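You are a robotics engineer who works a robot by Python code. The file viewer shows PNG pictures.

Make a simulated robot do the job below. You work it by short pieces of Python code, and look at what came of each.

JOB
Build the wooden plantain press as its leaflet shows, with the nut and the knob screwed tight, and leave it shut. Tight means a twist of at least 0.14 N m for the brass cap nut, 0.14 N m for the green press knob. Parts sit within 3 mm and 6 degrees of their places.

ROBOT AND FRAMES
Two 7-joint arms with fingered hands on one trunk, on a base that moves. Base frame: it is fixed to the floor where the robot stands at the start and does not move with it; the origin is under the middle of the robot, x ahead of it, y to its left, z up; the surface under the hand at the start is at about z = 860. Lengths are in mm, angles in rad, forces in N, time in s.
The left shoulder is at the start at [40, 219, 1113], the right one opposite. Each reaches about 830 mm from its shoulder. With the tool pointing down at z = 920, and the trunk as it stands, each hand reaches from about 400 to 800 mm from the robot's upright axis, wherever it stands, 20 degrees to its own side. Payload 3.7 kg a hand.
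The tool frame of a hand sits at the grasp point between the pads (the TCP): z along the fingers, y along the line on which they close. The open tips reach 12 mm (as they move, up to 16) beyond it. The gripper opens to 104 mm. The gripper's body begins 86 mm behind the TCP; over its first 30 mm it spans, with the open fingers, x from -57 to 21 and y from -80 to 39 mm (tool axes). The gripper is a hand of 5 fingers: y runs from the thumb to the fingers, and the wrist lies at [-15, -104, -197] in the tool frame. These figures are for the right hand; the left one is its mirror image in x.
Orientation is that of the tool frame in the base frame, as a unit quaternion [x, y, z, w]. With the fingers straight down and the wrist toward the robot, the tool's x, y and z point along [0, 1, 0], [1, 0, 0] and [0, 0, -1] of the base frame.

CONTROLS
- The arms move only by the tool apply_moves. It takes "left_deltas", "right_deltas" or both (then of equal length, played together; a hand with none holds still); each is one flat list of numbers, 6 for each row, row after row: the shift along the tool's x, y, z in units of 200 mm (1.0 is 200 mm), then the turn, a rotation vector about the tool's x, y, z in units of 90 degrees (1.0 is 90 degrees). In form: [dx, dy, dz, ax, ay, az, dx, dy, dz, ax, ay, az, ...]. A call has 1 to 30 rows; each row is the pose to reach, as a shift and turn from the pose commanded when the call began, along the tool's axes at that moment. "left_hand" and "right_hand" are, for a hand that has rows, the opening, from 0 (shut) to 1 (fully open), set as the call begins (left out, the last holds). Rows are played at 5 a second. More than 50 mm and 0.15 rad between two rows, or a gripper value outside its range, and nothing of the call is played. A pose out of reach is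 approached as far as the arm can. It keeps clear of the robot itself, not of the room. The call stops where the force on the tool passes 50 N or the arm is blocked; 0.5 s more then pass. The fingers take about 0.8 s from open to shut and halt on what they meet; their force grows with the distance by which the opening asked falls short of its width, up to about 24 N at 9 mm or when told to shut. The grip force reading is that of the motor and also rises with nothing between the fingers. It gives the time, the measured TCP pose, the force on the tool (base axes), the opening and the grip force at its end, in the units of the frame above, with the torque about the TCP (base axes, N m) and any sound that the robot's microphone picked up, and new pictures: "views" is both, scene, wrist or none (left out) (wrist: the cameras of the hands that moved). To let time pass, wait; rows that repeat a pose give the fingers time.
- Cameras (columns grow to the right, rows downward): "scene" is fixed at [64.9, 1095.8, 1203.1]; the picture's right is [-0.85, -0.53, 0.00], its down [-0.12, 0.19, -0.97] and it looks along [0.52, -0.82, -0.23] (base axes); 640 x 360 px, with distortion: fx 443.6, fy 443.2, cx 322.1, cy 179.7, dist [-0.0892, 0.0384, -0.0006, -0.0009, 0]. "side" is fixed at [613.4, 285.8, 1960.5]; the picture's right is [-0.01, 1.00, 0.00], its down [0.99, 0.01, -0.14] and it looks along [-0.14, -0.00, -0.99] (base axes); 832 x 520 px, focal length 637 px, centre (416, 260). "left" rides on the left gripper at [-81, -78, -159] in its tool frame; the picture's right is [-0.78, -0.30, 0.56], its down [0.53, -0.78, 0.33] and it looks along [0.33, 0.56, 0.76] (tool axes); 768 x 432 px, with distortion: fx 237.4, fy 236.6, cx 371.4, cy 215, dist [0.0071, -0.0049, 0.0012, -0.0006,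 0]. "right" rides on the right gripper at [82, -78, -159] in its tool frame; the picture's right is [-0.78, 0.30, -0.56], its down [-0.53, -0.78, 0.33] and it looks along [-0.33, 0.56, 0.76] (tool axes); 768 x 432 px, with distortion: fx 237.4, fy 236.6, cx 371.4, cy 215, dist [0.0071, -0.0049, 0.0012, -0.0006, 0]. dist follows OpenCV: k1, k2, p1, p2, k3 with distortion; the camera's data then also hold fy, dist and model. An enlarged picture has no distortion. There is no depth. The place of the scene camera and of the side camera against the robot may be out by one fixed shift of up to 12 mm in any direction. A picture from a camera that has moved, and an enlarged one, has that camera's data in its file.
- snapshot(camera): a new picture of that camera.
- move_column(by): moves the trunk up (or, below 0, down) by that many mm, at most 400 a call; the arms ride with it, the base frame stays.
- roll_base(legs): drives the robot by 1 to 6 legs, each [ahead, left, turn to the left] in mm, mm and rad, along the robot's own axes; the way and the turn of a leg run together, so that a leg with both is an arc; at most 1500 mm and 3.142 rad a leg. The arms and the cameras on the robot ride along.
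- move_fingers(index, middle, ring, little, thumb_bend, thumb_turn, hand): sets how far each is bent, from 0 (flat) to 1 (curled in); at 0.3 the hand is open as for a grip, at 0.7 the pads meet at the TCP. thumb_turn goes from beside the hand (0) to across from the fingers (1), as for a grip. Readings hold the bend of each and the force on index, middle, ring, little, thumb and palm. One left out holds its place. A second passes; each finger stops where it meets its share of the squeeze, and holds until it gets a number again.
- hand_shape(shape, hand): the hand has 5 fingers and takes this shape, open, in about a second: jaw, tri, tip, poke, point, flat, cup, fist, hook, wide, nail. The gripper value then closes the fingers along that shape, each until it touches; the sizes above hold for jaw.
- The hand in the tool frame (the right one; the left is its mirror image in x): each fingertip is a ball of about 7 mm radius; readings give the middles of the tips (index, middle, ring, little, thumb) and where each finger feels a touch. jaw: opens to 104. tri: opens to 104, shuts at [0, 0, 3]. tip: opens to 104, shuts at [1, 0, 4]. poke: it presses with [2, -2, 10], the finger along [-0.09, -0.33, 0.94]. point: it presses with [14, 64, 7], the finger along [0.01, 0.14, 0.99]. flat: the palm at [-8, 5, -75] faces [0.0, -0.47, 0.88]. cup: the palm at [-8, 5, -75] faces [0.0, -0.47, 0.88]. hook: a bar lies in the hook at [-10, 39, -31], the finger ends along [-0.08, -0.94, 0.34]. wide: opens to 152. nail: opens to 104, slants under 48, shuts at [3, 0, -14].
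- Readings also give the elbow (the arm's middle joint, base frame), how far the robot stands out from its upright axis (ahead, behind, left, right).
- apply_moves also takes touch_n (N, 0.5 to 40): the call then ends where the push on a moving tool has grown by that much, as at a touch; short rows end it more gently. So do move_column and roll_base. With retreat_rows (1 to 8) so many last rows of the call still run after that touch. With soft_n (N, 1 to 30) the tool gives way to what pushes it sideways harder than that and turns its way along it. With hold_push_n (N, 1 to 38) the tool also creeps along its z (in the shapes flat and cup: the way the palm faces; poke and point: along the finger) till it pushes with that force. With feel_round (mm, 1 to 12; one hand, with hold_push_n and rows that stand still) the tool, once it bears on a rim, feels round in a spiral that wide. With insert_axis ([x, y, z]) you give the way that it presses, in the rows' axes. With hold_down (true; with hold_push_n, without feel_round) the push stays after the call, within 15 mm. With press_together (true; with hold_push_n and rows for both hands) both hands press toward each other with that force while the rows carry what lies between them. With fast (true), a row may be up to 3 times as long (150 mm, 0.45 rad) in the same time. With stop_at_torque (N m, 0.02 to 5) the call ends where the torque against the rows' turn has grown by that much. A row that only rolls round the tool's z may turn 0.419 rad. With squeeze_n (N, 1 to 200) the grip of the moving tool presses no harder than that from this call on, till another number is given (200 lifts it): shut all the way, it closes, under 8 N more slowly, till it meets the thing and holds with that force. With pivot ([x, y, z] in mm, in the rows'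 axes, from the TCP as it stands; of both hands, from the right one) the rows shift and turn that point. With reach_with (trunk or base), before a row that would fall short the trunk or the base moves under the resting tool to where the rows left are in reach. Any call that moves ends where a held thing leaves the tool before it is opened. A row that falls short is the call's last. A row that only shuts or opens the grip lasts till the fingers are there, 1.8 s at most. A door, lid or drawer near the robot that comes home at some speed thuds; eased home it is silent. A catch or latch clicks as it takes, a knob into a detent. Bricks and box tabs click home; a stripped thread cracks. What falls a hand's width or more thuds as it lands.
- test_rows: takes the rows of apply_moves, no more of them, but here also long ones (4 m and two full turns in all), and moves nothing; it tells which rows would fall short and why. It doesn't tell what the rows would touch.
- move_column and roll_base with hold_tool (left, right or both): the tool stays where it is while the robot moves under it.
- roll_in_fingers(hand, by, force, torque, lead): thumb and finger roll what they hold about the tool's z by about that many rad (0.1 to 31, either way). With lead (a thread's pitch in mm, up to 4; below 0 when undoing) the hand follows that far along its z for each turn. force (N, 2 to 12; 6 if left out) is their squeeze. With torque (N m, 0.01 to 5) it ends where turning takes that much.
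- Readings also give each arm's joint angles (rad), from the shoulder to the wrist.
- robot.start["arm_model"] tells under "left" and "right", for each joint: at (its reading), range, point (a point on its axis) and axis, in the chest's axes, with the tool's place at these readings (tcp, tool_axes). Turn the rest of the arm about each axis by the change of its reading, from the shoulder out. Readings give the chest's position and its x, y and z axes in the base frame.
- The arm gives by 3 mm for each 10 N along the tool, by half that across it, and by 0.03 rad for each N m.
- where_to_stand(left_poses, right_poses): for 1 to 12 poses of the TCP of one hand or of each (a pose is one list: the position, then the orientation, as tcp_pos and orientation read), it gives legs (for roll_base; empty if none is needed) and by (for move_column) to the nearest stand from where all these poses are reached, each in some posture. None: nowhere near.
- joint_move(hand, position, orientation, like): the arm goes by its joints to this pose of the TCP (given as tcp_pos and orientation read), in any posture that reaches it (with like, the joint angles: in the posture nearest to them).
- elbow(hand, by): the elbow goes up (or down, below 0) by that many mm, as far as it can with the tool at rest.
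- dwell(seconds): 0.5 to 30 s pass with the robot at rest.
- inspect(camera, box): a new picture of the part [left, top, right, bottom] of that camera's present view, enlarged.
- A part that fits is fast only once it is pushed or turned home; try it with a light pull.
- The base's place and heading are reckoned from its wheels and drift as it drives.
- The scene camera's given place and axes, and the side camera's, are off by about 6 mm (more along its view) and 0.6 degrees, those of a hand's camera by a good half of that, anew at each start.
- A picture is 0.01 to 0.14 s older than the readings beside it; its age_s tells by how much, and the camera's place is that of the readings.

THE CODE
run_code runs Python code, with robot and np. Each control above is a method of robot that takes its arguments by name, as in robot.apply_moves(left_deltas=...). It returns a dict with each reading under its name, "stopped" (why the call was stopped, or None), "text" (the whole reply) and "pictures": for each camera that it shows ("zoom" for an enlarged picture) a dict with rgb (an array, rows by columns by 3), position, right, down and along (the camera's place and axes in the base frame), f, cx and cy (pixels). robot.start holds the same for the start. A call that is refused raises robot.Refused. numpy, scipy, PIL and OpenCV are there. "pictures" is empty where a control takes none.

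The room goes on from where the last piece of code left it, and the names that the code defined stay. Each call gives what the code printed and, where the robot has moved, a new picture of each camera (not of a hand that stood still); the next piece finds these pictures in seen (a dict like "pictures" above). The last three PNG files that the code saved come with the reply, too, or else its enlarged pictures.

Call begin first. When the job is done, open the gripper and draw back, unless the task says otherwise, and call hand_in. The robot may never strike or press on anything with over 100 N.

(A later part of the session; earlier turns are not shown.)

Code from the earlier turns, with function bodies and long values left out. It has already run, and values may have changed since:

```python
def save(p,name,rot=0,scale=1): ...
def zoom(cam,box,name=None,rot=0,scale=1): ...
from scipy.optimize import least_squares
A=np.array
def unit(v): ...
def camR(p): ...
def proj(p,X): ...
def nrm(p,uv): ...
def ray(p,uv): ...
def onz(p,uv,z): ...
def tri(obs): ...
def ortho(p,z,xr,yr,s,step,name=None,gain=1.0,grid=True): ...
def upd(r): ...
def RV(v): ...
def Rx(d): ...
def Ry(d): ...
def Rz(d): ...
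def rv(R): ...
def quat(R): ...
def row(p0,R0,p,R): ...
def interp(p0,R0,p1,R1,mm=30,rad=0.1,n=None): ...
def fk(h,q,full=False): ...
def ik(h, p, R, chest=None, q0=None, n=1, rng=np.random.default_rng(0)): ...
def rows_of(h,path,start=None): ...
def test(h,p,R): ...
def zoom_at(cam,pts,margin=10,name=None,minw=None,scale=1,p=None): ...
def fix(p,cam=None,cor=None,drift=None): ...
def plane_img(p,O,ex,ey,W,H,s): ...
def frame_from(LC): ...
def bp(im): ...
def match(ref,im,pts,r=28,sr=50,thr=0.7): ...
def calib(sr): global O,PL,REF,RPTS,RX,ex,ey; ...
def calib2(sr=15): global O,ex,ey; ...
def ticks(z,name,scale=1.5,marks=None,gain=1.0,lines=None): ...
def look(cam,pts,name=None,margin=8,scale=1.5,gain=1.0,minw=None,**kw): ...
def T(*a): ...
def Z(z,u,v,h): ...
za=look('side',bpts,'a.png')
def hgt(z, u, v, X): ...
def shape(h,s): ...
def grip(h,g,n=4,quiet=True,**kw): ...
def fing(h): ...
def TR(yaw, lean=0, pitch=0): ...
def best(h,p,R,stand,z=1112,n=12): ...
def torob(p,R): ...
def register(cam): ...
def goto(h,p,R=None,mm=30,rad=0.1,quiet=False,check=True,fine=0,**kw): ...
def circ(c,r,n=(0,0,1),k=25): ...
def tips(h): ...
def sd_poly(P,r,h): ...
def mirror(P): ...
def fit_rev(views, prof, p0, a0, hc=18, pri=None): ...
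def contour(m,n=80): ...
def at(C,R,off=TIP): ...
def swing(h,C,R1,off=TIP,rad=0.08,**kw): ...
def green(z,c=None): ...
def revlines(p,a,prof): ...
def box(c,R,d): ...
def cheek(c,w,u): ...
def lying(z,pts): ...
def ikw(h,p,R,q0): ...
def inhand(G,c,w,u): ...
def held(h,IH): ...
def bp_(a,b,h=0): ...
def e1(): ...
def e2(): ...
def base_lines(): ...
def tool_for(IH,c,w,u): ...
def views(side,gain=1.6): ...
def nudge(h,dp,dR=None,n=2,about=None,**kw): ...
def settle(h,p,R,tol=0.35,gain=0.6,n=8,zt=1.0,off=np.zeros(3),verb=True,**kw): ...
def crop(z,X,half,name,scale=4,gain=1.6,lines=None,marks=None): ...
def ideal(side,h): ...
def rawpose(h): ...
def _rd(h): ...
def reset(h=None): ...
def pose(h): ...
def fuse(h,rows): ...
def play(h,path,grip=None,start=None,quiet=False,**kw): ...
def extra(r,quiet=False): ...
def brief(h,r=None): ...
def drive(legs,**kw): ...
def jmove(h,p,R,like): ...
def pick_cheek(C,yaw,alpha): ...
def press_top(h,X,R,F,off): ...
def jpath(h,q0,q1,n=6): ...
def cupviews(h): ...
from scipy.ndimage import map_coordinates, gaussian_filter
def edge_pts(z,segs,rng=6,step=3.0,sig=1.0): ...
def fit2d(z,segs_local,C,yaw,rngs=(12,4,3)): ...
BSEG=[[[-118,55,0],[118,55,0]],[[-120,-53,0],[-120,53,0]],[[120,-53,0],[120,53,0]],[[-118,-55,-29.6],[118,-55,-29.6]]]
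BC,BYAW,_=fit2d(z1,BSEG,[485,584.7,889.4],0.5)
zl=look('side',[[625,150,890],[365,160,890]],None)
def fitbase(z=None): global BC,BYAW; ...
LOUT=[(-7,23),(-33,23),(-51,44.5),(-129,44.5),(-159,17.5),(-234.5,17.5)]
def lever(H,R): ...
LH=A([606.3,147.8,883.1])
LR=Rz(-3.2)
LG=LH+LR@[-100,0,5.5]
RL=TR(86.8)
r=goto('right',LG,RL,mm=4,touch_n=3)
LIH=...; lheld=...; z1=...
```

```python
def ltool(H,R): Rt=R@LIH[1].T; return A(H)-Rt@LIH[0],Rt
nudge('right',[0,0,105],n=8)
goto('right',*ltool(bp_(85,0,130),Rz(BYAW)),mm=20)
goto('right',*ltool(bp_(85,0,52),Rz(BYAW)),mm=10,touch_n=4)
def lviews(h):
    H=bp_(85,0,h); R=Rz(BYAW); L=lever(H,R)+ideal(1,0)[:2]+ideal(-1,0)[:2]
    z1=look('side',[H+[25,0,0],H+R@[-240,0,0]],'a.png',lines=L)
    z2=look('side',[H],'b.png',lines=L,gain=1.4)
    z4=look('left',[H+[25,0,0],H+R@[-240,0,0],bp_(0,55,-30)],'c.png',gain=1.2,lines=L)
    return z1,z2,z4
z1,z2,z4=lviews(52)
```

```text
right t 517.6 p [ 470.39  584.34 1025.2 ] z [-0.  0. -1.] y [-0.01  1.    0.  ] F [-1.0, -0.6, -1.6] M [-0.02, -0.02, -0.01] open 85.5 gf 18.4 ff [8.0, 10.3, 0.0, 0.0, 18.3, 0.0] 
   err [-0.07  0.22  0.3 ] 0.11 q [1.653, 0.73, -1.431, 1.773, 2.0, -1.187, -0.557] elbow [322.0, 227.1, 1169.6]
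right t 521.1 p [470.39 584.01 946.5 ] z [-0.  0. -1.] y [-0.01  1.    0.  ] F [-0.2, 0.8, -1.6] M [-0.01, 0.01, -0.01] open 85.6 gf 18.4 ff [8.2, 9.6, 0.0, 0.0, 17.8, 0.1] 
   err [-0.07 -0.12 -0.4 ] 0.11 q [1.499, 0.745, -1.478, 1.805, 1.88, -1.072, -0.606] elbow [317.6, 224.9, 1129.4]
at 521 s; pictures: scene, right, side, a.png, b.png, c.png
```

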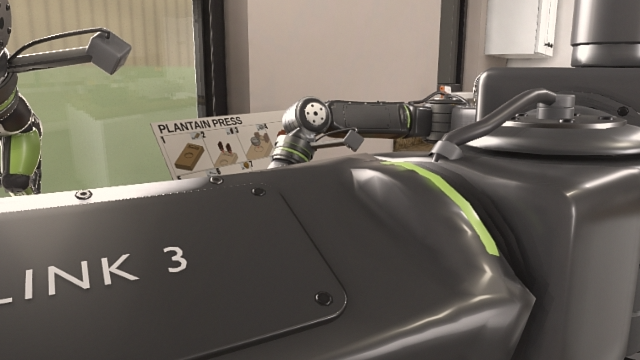

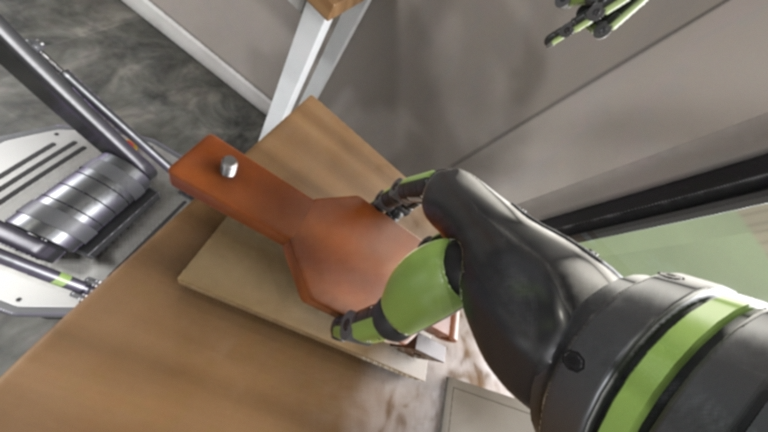

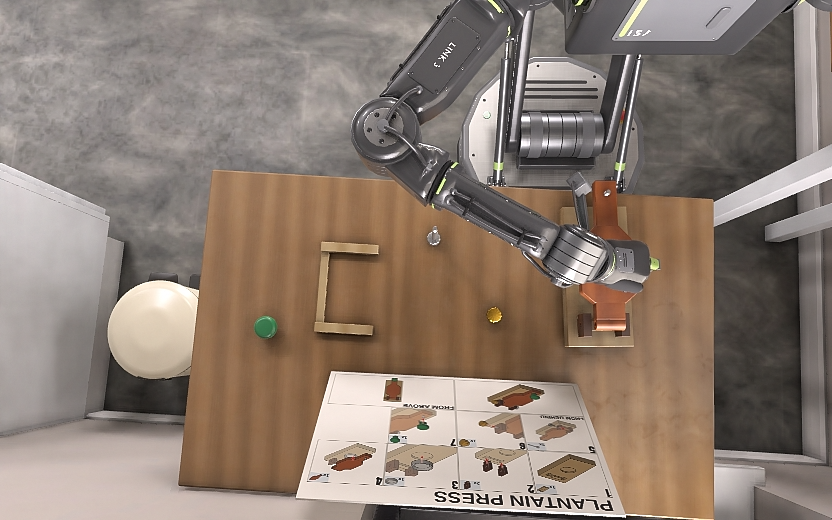

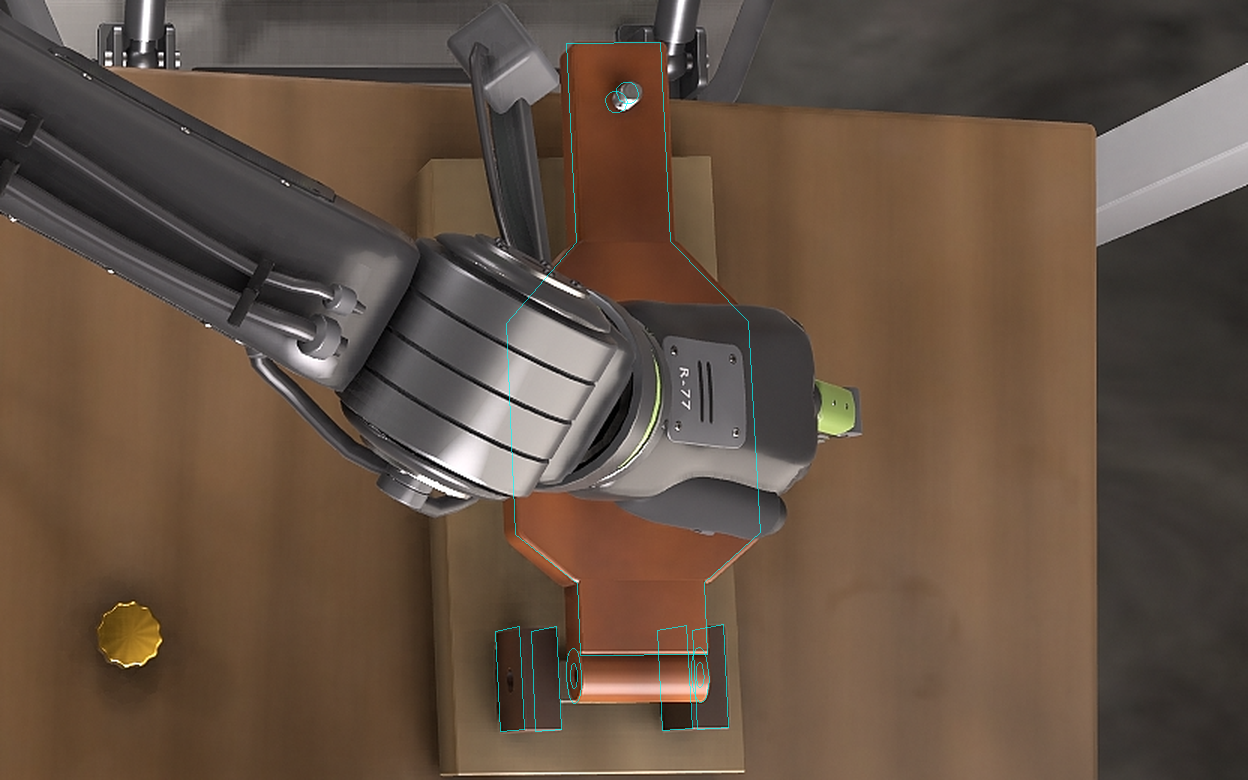

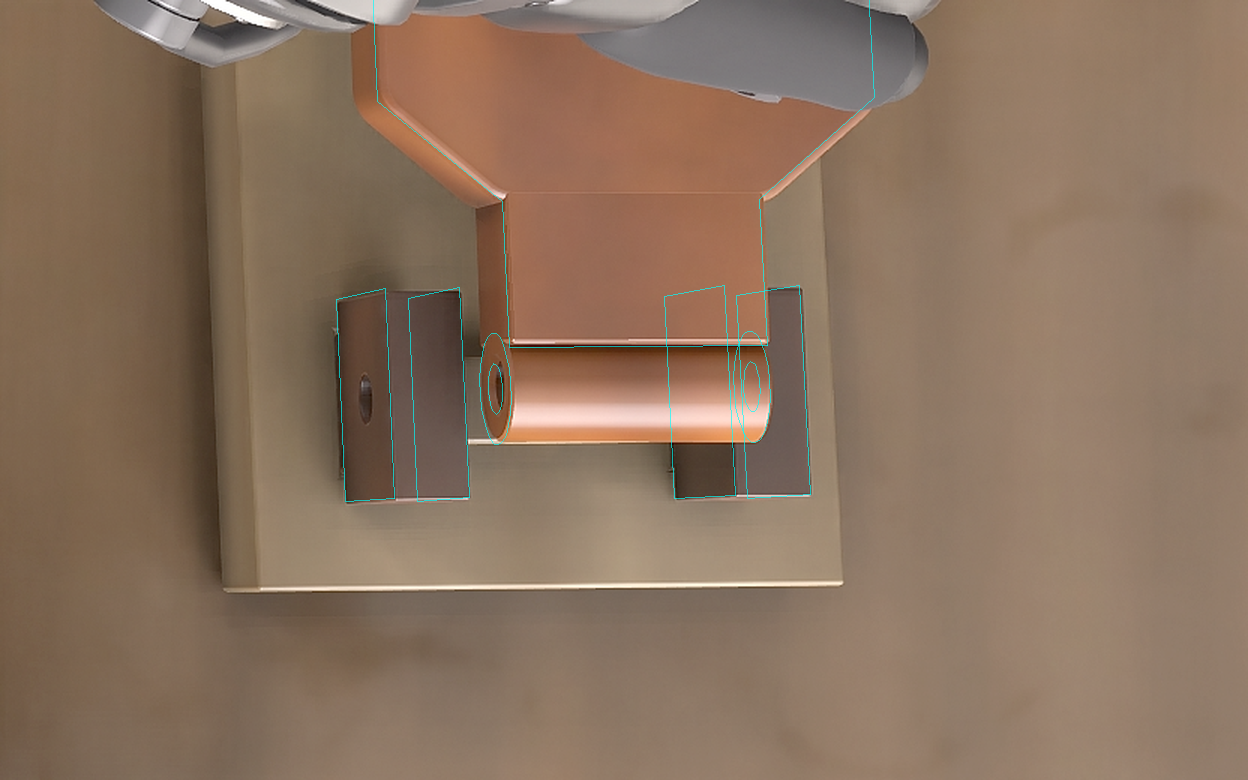

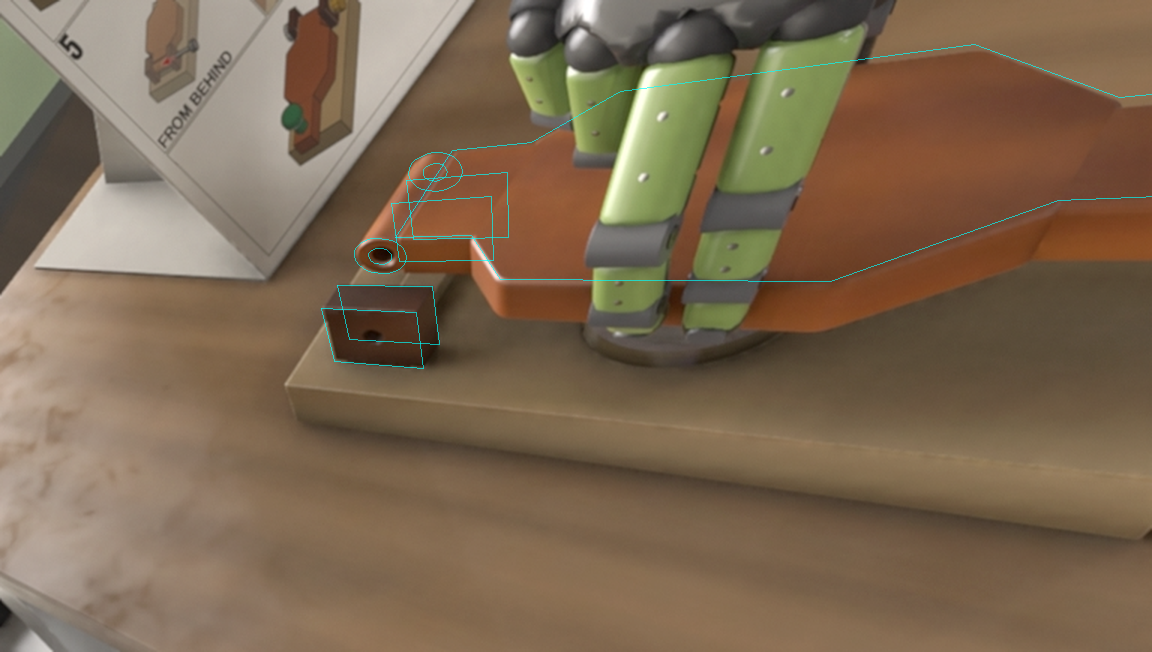

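```python
nudge('right',e1()*0.6-e2()*0.4,Rz(0.15),about=bp_(85,0,52),n=2)
r=nudge('right',[0,0,-28],n=20,touch_n=3)
print(lheld()[0]-bp_(85,0,0))
z2=look('side',[bp_(85,0,18)],None)
if not r['stopped']:
    L=lever(bp_(85,0,24),Rz(BYAW))+ideal(1,0)[:2]+ideal(-1,0)[:2]
    crop(z2,bp_(85,0,24),170,'a.png',2.5,gain=1.4,lines=L)
```

```text
right t 525.7 p [471.56 584.39 927.6 ] z [ 0. -0. -1.] y [-0.01  1.   -0.  ] F [-0.7, 0.6, -1.2] M [0.01, -0.06, 0.02] open 86.4 gf 18.1 ff [7.1, 11.2, 0.0, 0.0, 18.2, 0.1] STOP stopped in row 17 (right hand): the force on the tool changed by as much as was asked; the
   >> right_touch: [[8.4, 46.6, 2.6], [-8.6, 46.2, 3.5], -, -, [-0.4, -43.5, 0.6]]
[ 1.11  0.55 32.9 ]
at 526 s; pictures: scene, right, side, 610_zoom.png
```

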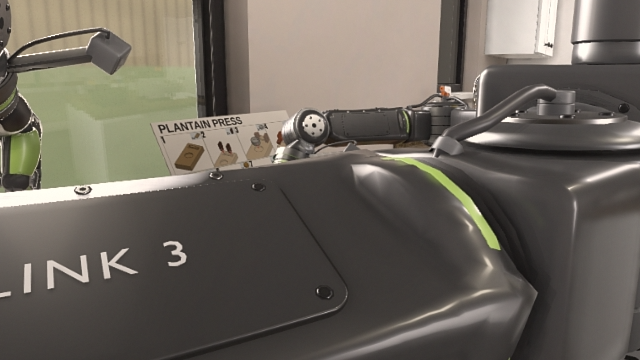

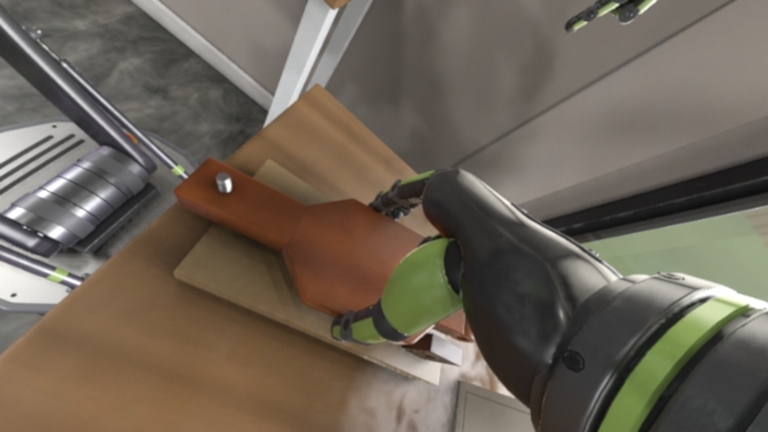

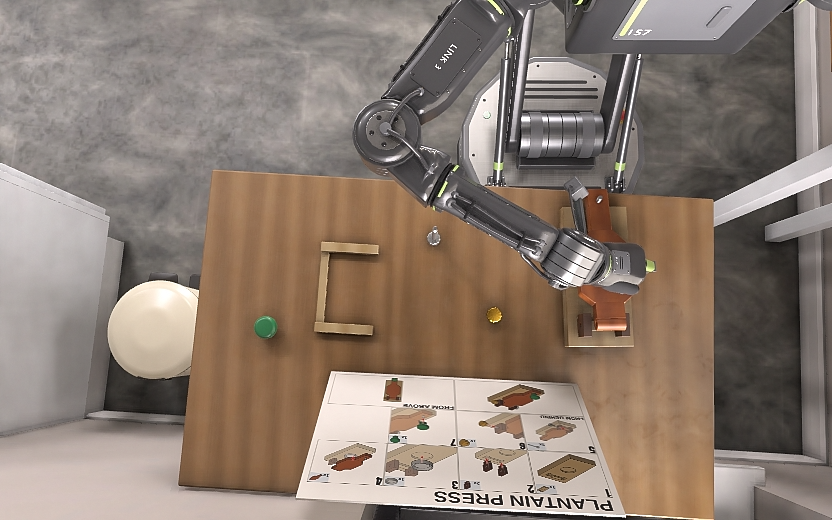

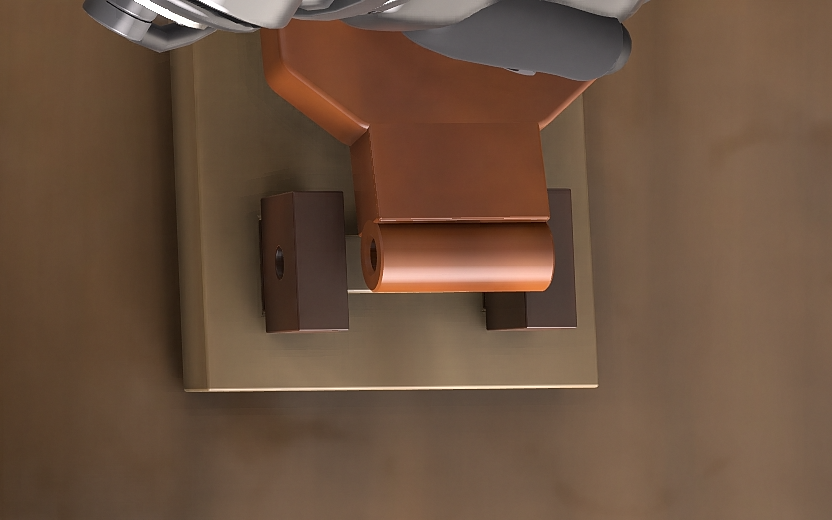

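```python
H=bp_(85,0,46); R=Rz(BYAW)
z1=look('side',[H+[25,0,0],H+R@[-240,0,0]],'a.png',lines=base_lines())
z3=look('right',[H,H+R@[-240,0,-30]],'b.png',gain=1.3,minw=420)
z4=look('left',[H+[25,0,0],H+R@[-240,0,0],bp_(0,55,-30)],'c.png',gain=1.3,margin=14)
fing('right')
```

```text
tri 86.4 [0.37, 0.37, 1.0, 1.0, 0.39, 0.98] [[8.3, 49.7, 4.7], [-9.2, 49.8, 3.6], [-25.9, -4.4, -64.6], [-37.9, -6.2, -71.2], [0.1, -48.5, 3.7]]
at 526 s; pictures: a.png, b.png, c.png
```

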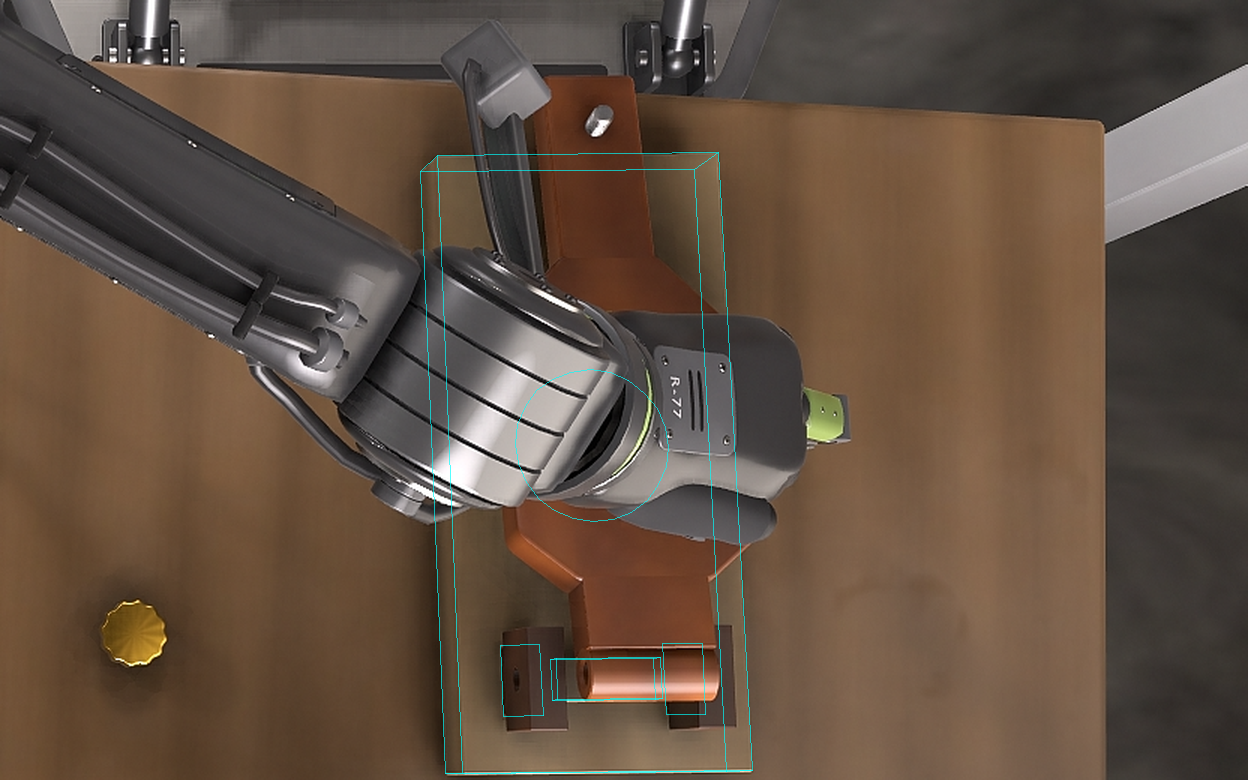

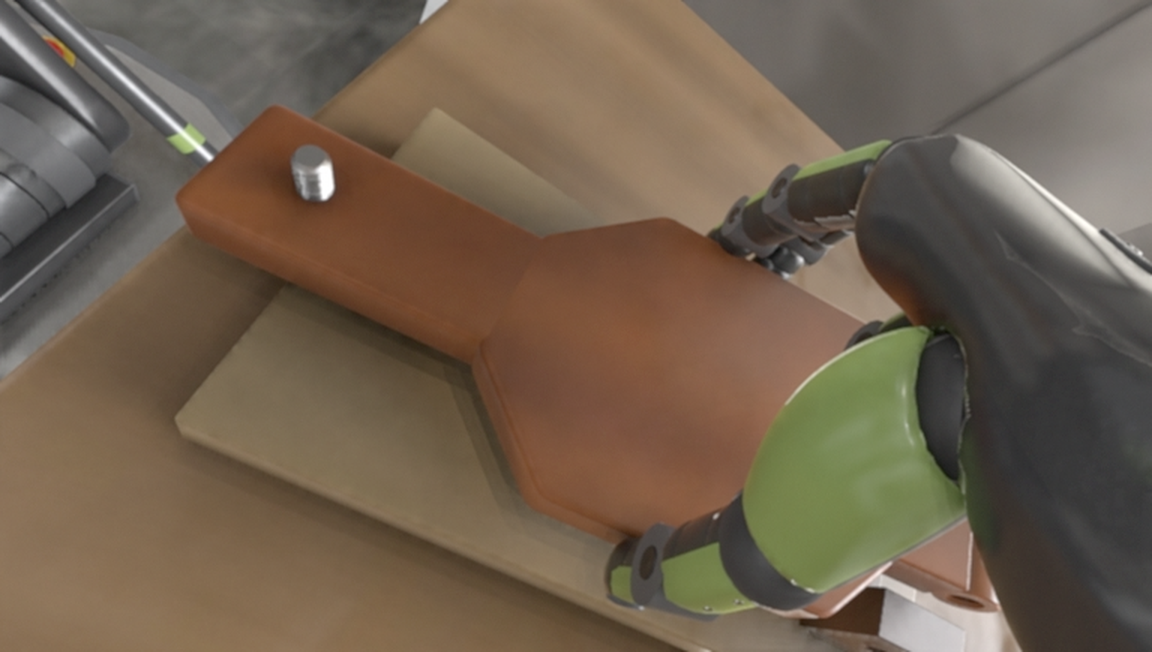

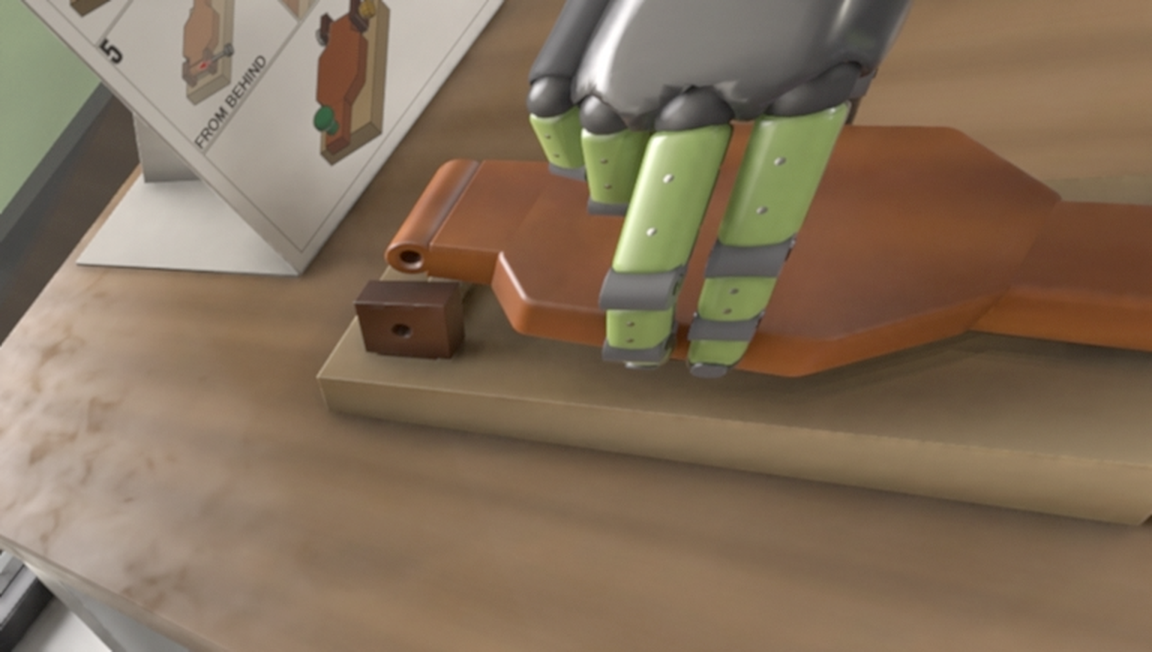

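```python
nudge('right',[0,0,18],n=8)
H=bp_(85,0,64)
z1=look('side',[H+[25,0,0],H+R@[-240,0,-30]],'a.png')
z3=look('right',[H,H+R@[-240,0,-40]],'b.png',gain=1.3,minw=420)
z4=look('left',[H+[25,0,0],H+R@[-260,0,-40],bp_(0,55,-30)],'c.png',gain=1.3,margin=30)
```

```text
at 528 s; pictures: scene, right, side, a.png, b.png, c.png
```

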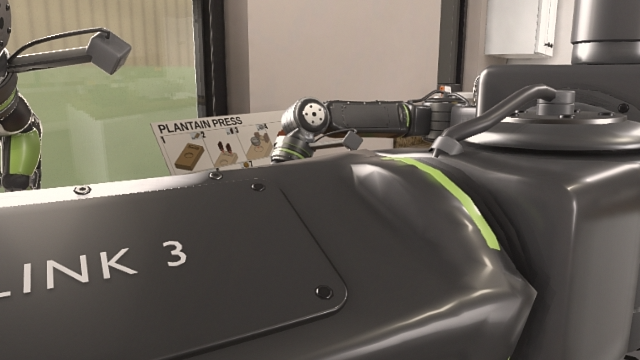

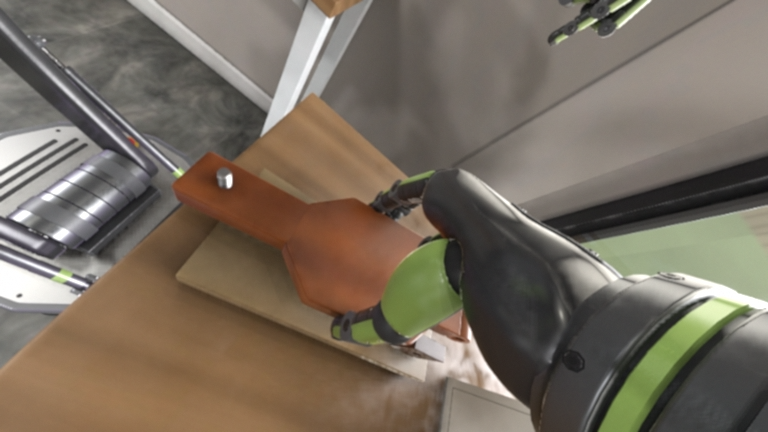

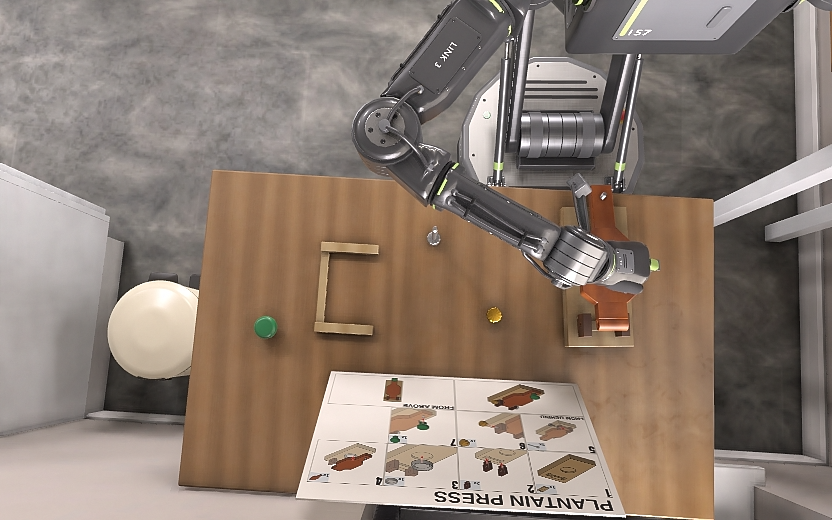

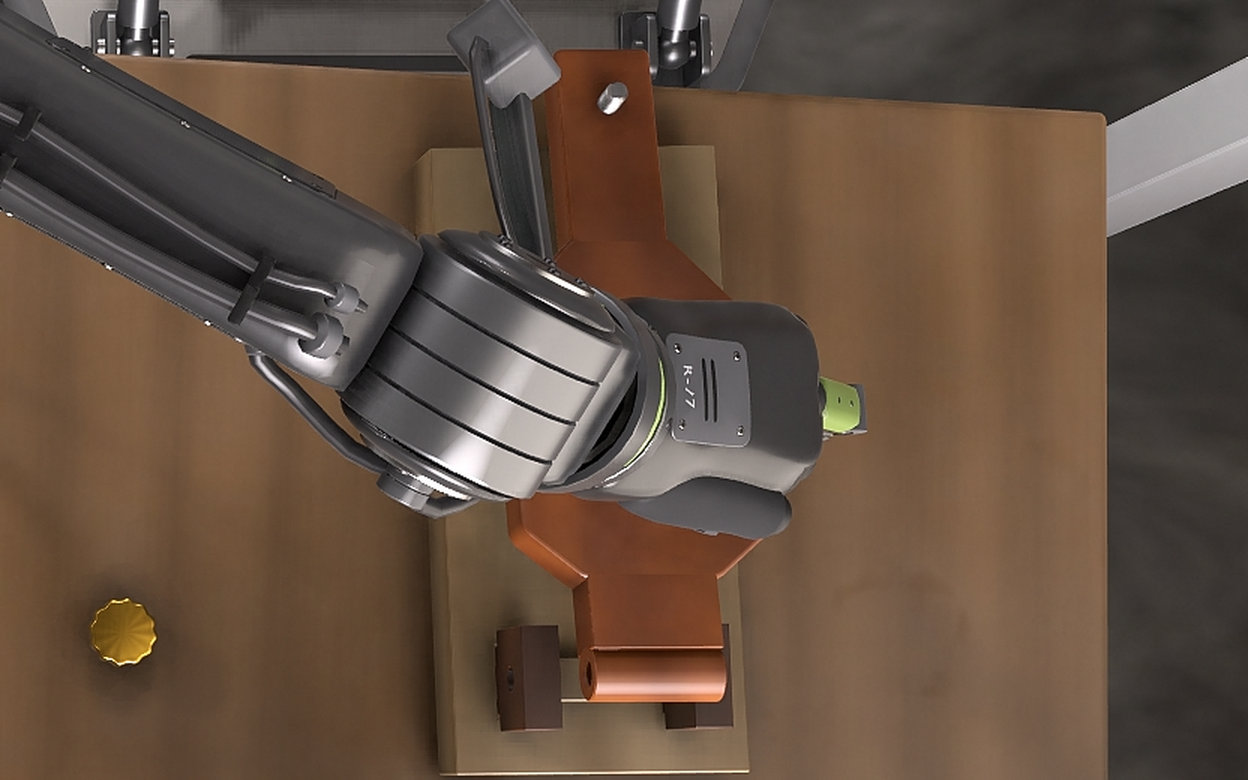

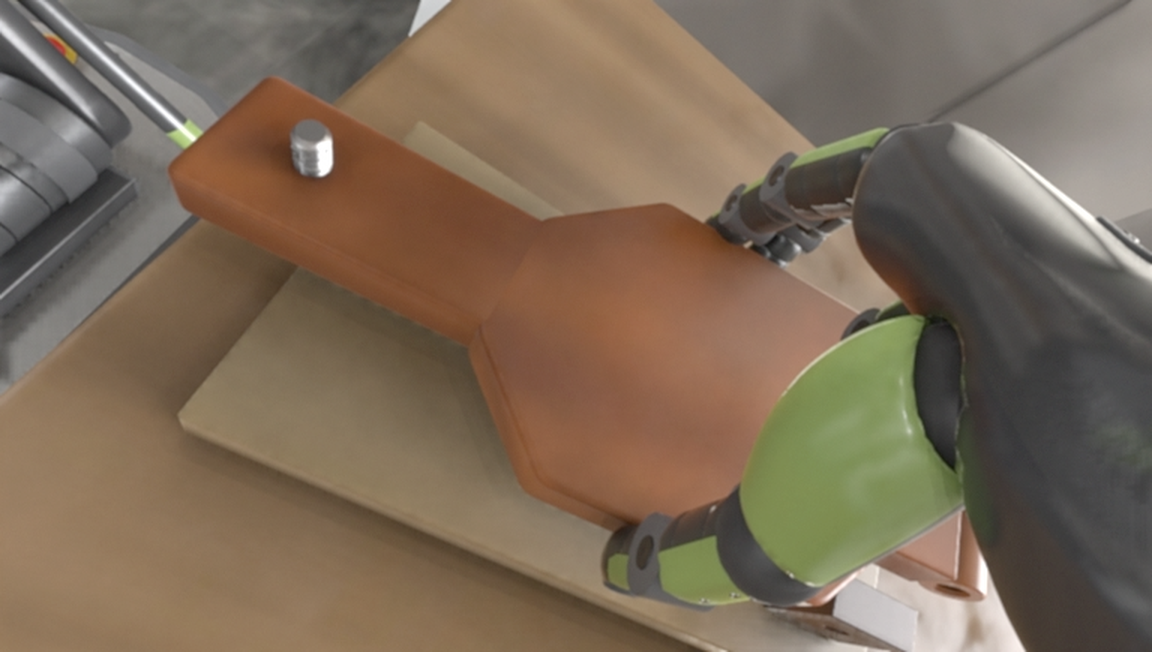

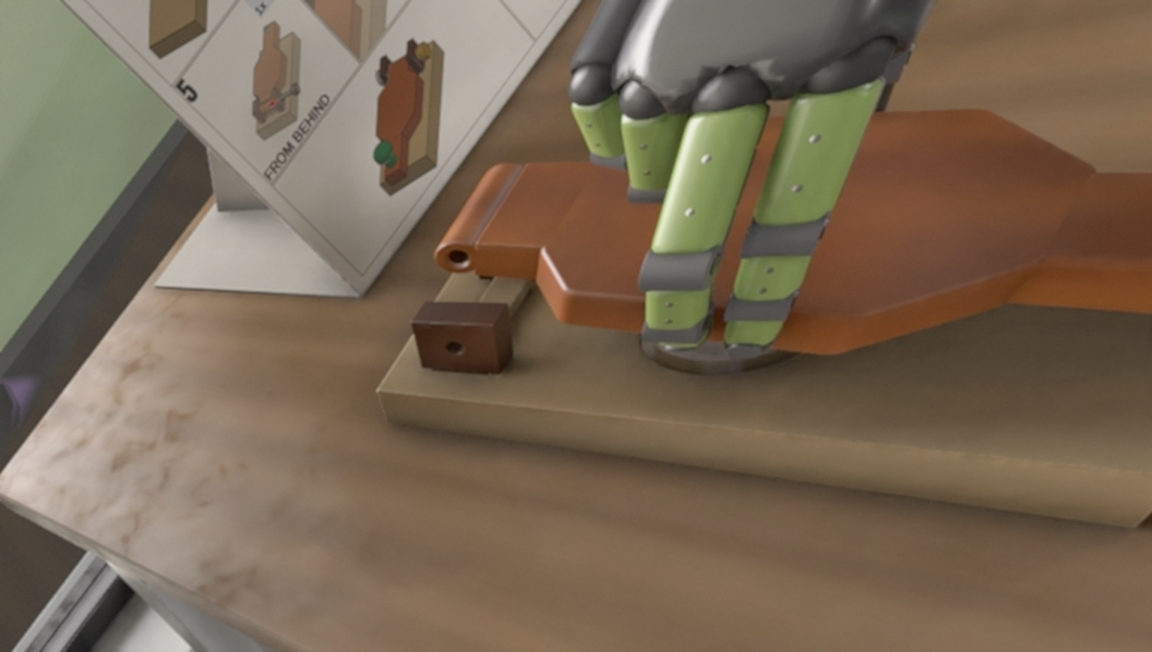

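```python
def fit6(obs,P0,R0,camnoise=True):
    pics=[]; [pics.append(o[0]) for o in obs if not any(o[0] is q for q in pics)]
    def f(x):
        P=A(P0)+x[:3]; R=RV(x[3:6]*.01)@R0; res=[]
        for z,X,uv in obs:
            j=[i for i,q in enumerate(pics) if q is z][0]; q=dict(z)
            if z['cam'] in('left','right'): q['position']=z['position']+x[6+3*j:9+3*j]
            W=P+R@A(X,float); res.append((proj(q,W)-A(uv)/z['sc'])*np.linalg.norm(W-z['position'])/z['f']/0.4)
        res.append(x[6:]/0.9); return np.concatenate(res)
    s=least_squares(f,np.zeros(6+3*len(pics)),loss='soft_l1'); print('rms mm',np.sqrt((s.fun**2).mean())*.4)
    return A(P0)+s.x[:3],RV(s.x[3:6]*.01)@R0
obs=[(z1,X,uv) for X,uv in[((-212,0,24),(617,91)),((-234.5,17.5,10),(648,50)),((-234.5,-17.5,10),(558,50)),((-159,17.5,10),(667,238)),((-33,23,10),(717,575)),((-33,-23,10),(586,577)),((0,-23,0),(590,674))]]
obs+=[(z3,X,uv) for X,uv in[((-212,0,24),(313,131)),((-234.5,17.5,10),(273,76)),((-234.5,-17.5,10),(168,168)),((-159,17.5,10),(540,218)),((-159,-17.5,10),(482,320)),((-129,44.5,10),(668,203)),((-129,-44.5,10),(530,468)),((0,-23,0),(955,591))]]
obs+=[(z4,X,uv) for X,uv in[((0,23,0),(458,257)),((-33,23,10),(543,248)),((-51,44.5,10),(563,289)),((-129,44.5,10),(862,317)),((-159,17.5,10),(1040,264)),((-159,-17.5,10),(1094,171)),((-129,-44.5,10),(983,109))]]
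H_,R_=fit6(obs,H,Rz(BYAW)); print(Rz(BYAW).T@(H_-bp_(85,0,0)),np.degrees(rv(Rz(BYAW).T@R_)))
p,R=pose('right'); LIH=(R.T@(H_-p),R.T@R_)
pt,Rt=ltool(bp_(85,0,56),Rz(BYAW)); print(pt,Rt)
goto('right',pt,Rt,mm=3,rad=0.02,touch_n=3)
z1,z2,z4=lviews(56)
```

```text
rms mm 1.254752490134375
[-0.03  0.37 65.68] [-1.14 -9.12 -0.35]
[471.67 583.09 951.42] [[-0.99 -0.02 -0.16]
 [-0.02  1.    0.02]
 [ 0.16  0.02 -0.99]]
right t 529.8 p [471.97 583.13 951.45] z [-0.16  0.02 -0.99] y [-0.02  1.    0.02] F [0.3, -0.4, -2.2] M [0.03, 0.01, 0.01] open 84.6 gf 18.5 ff [7.0, 10.5, 0.0, 0.0, 17.8, 0.1] 
   err [0.3  0.03 0.03] 0.11 q [1.484, 0.695, -1.463, 1.658, 2.032, -1.176, -0.675] elbow [330.8, 238.8, 1125.8]
at 530 s; pictures: scene, right, side, a.png, b.png, c.png
```

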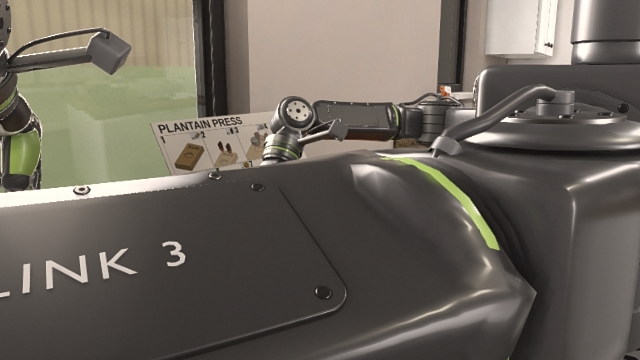

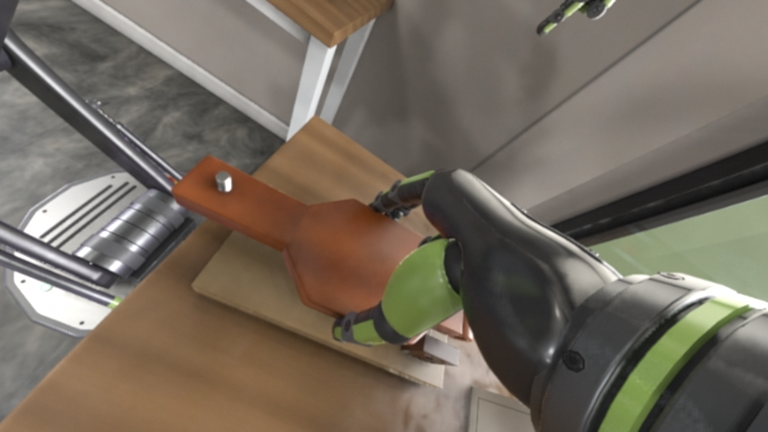

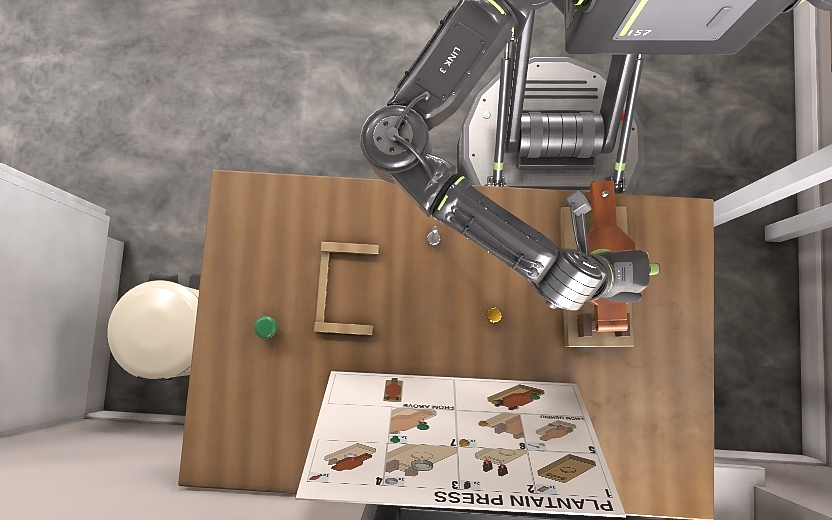

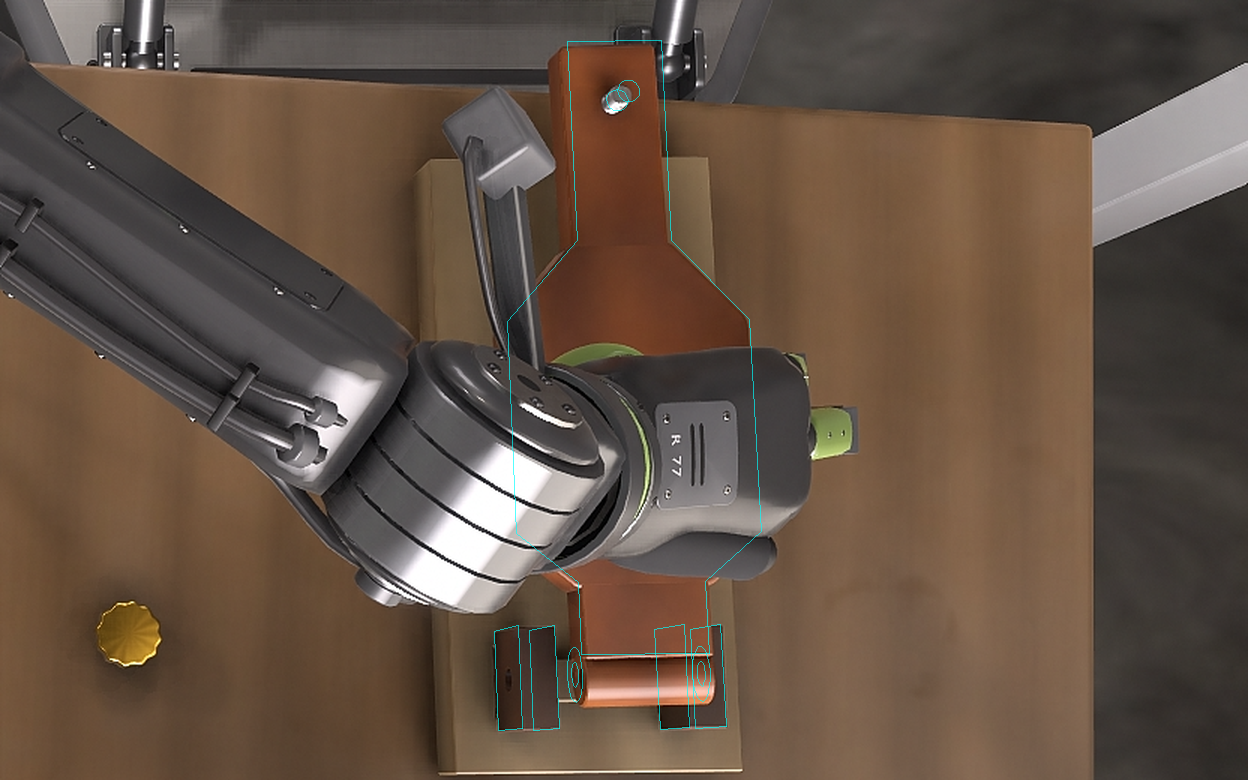

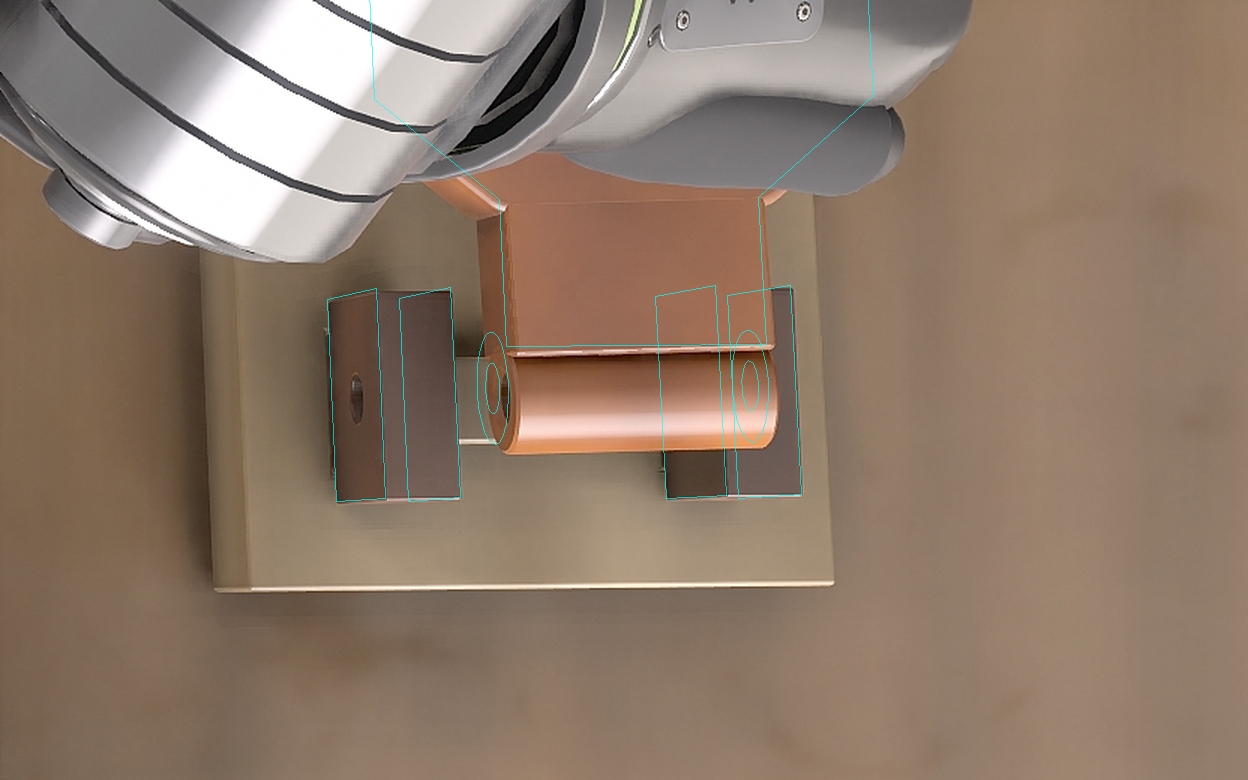

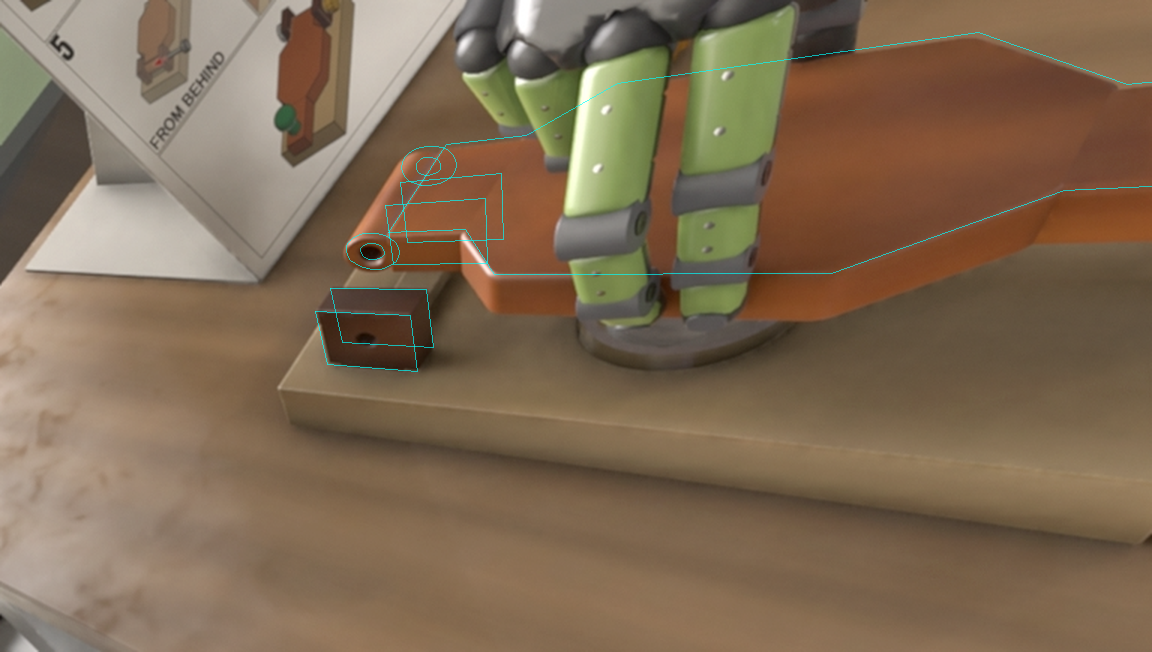

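```python
nudge('right',-e1()*1.3-e2()*2.3,Rz(-0.9),about=bp_(85,0,56),n=3)
nudge('right',[0,0,-6.5],n=6)
def gapviews(h):
    H=bp_(85,0,h); L=lever(H,Rz(BYAW))[:1]+[A([bp_(52,s*23.4,h-10),bp_(78,s*23.4,h-10)]) for s in(1,-1)]+[A([bp_(66,s*24.2,36),bp_(104,s*24.2,36)]) for s in(1,-1)]
    a=crop(look('side',[bp_(80,0,40)]),bp_(78,0,42),130,'a.png',3.2,gain=1.5,lines=L)
    b=crop(look('left',[bp_(80,10,40)]),bp_(75,20,38),100,'b.png',4,gain=1.7,lines=L)
    c=crop(look('right',[bp_(80,-24,40)]),bp_(78,-24,38),130,'c.png',3,gain=1.5,lines=L)
    return a,b,c
ga,gb,gc=gapviews(49.5)
```

```text
at 532 s; pictures: scene, right, side, a.png, b.png, c.png
```

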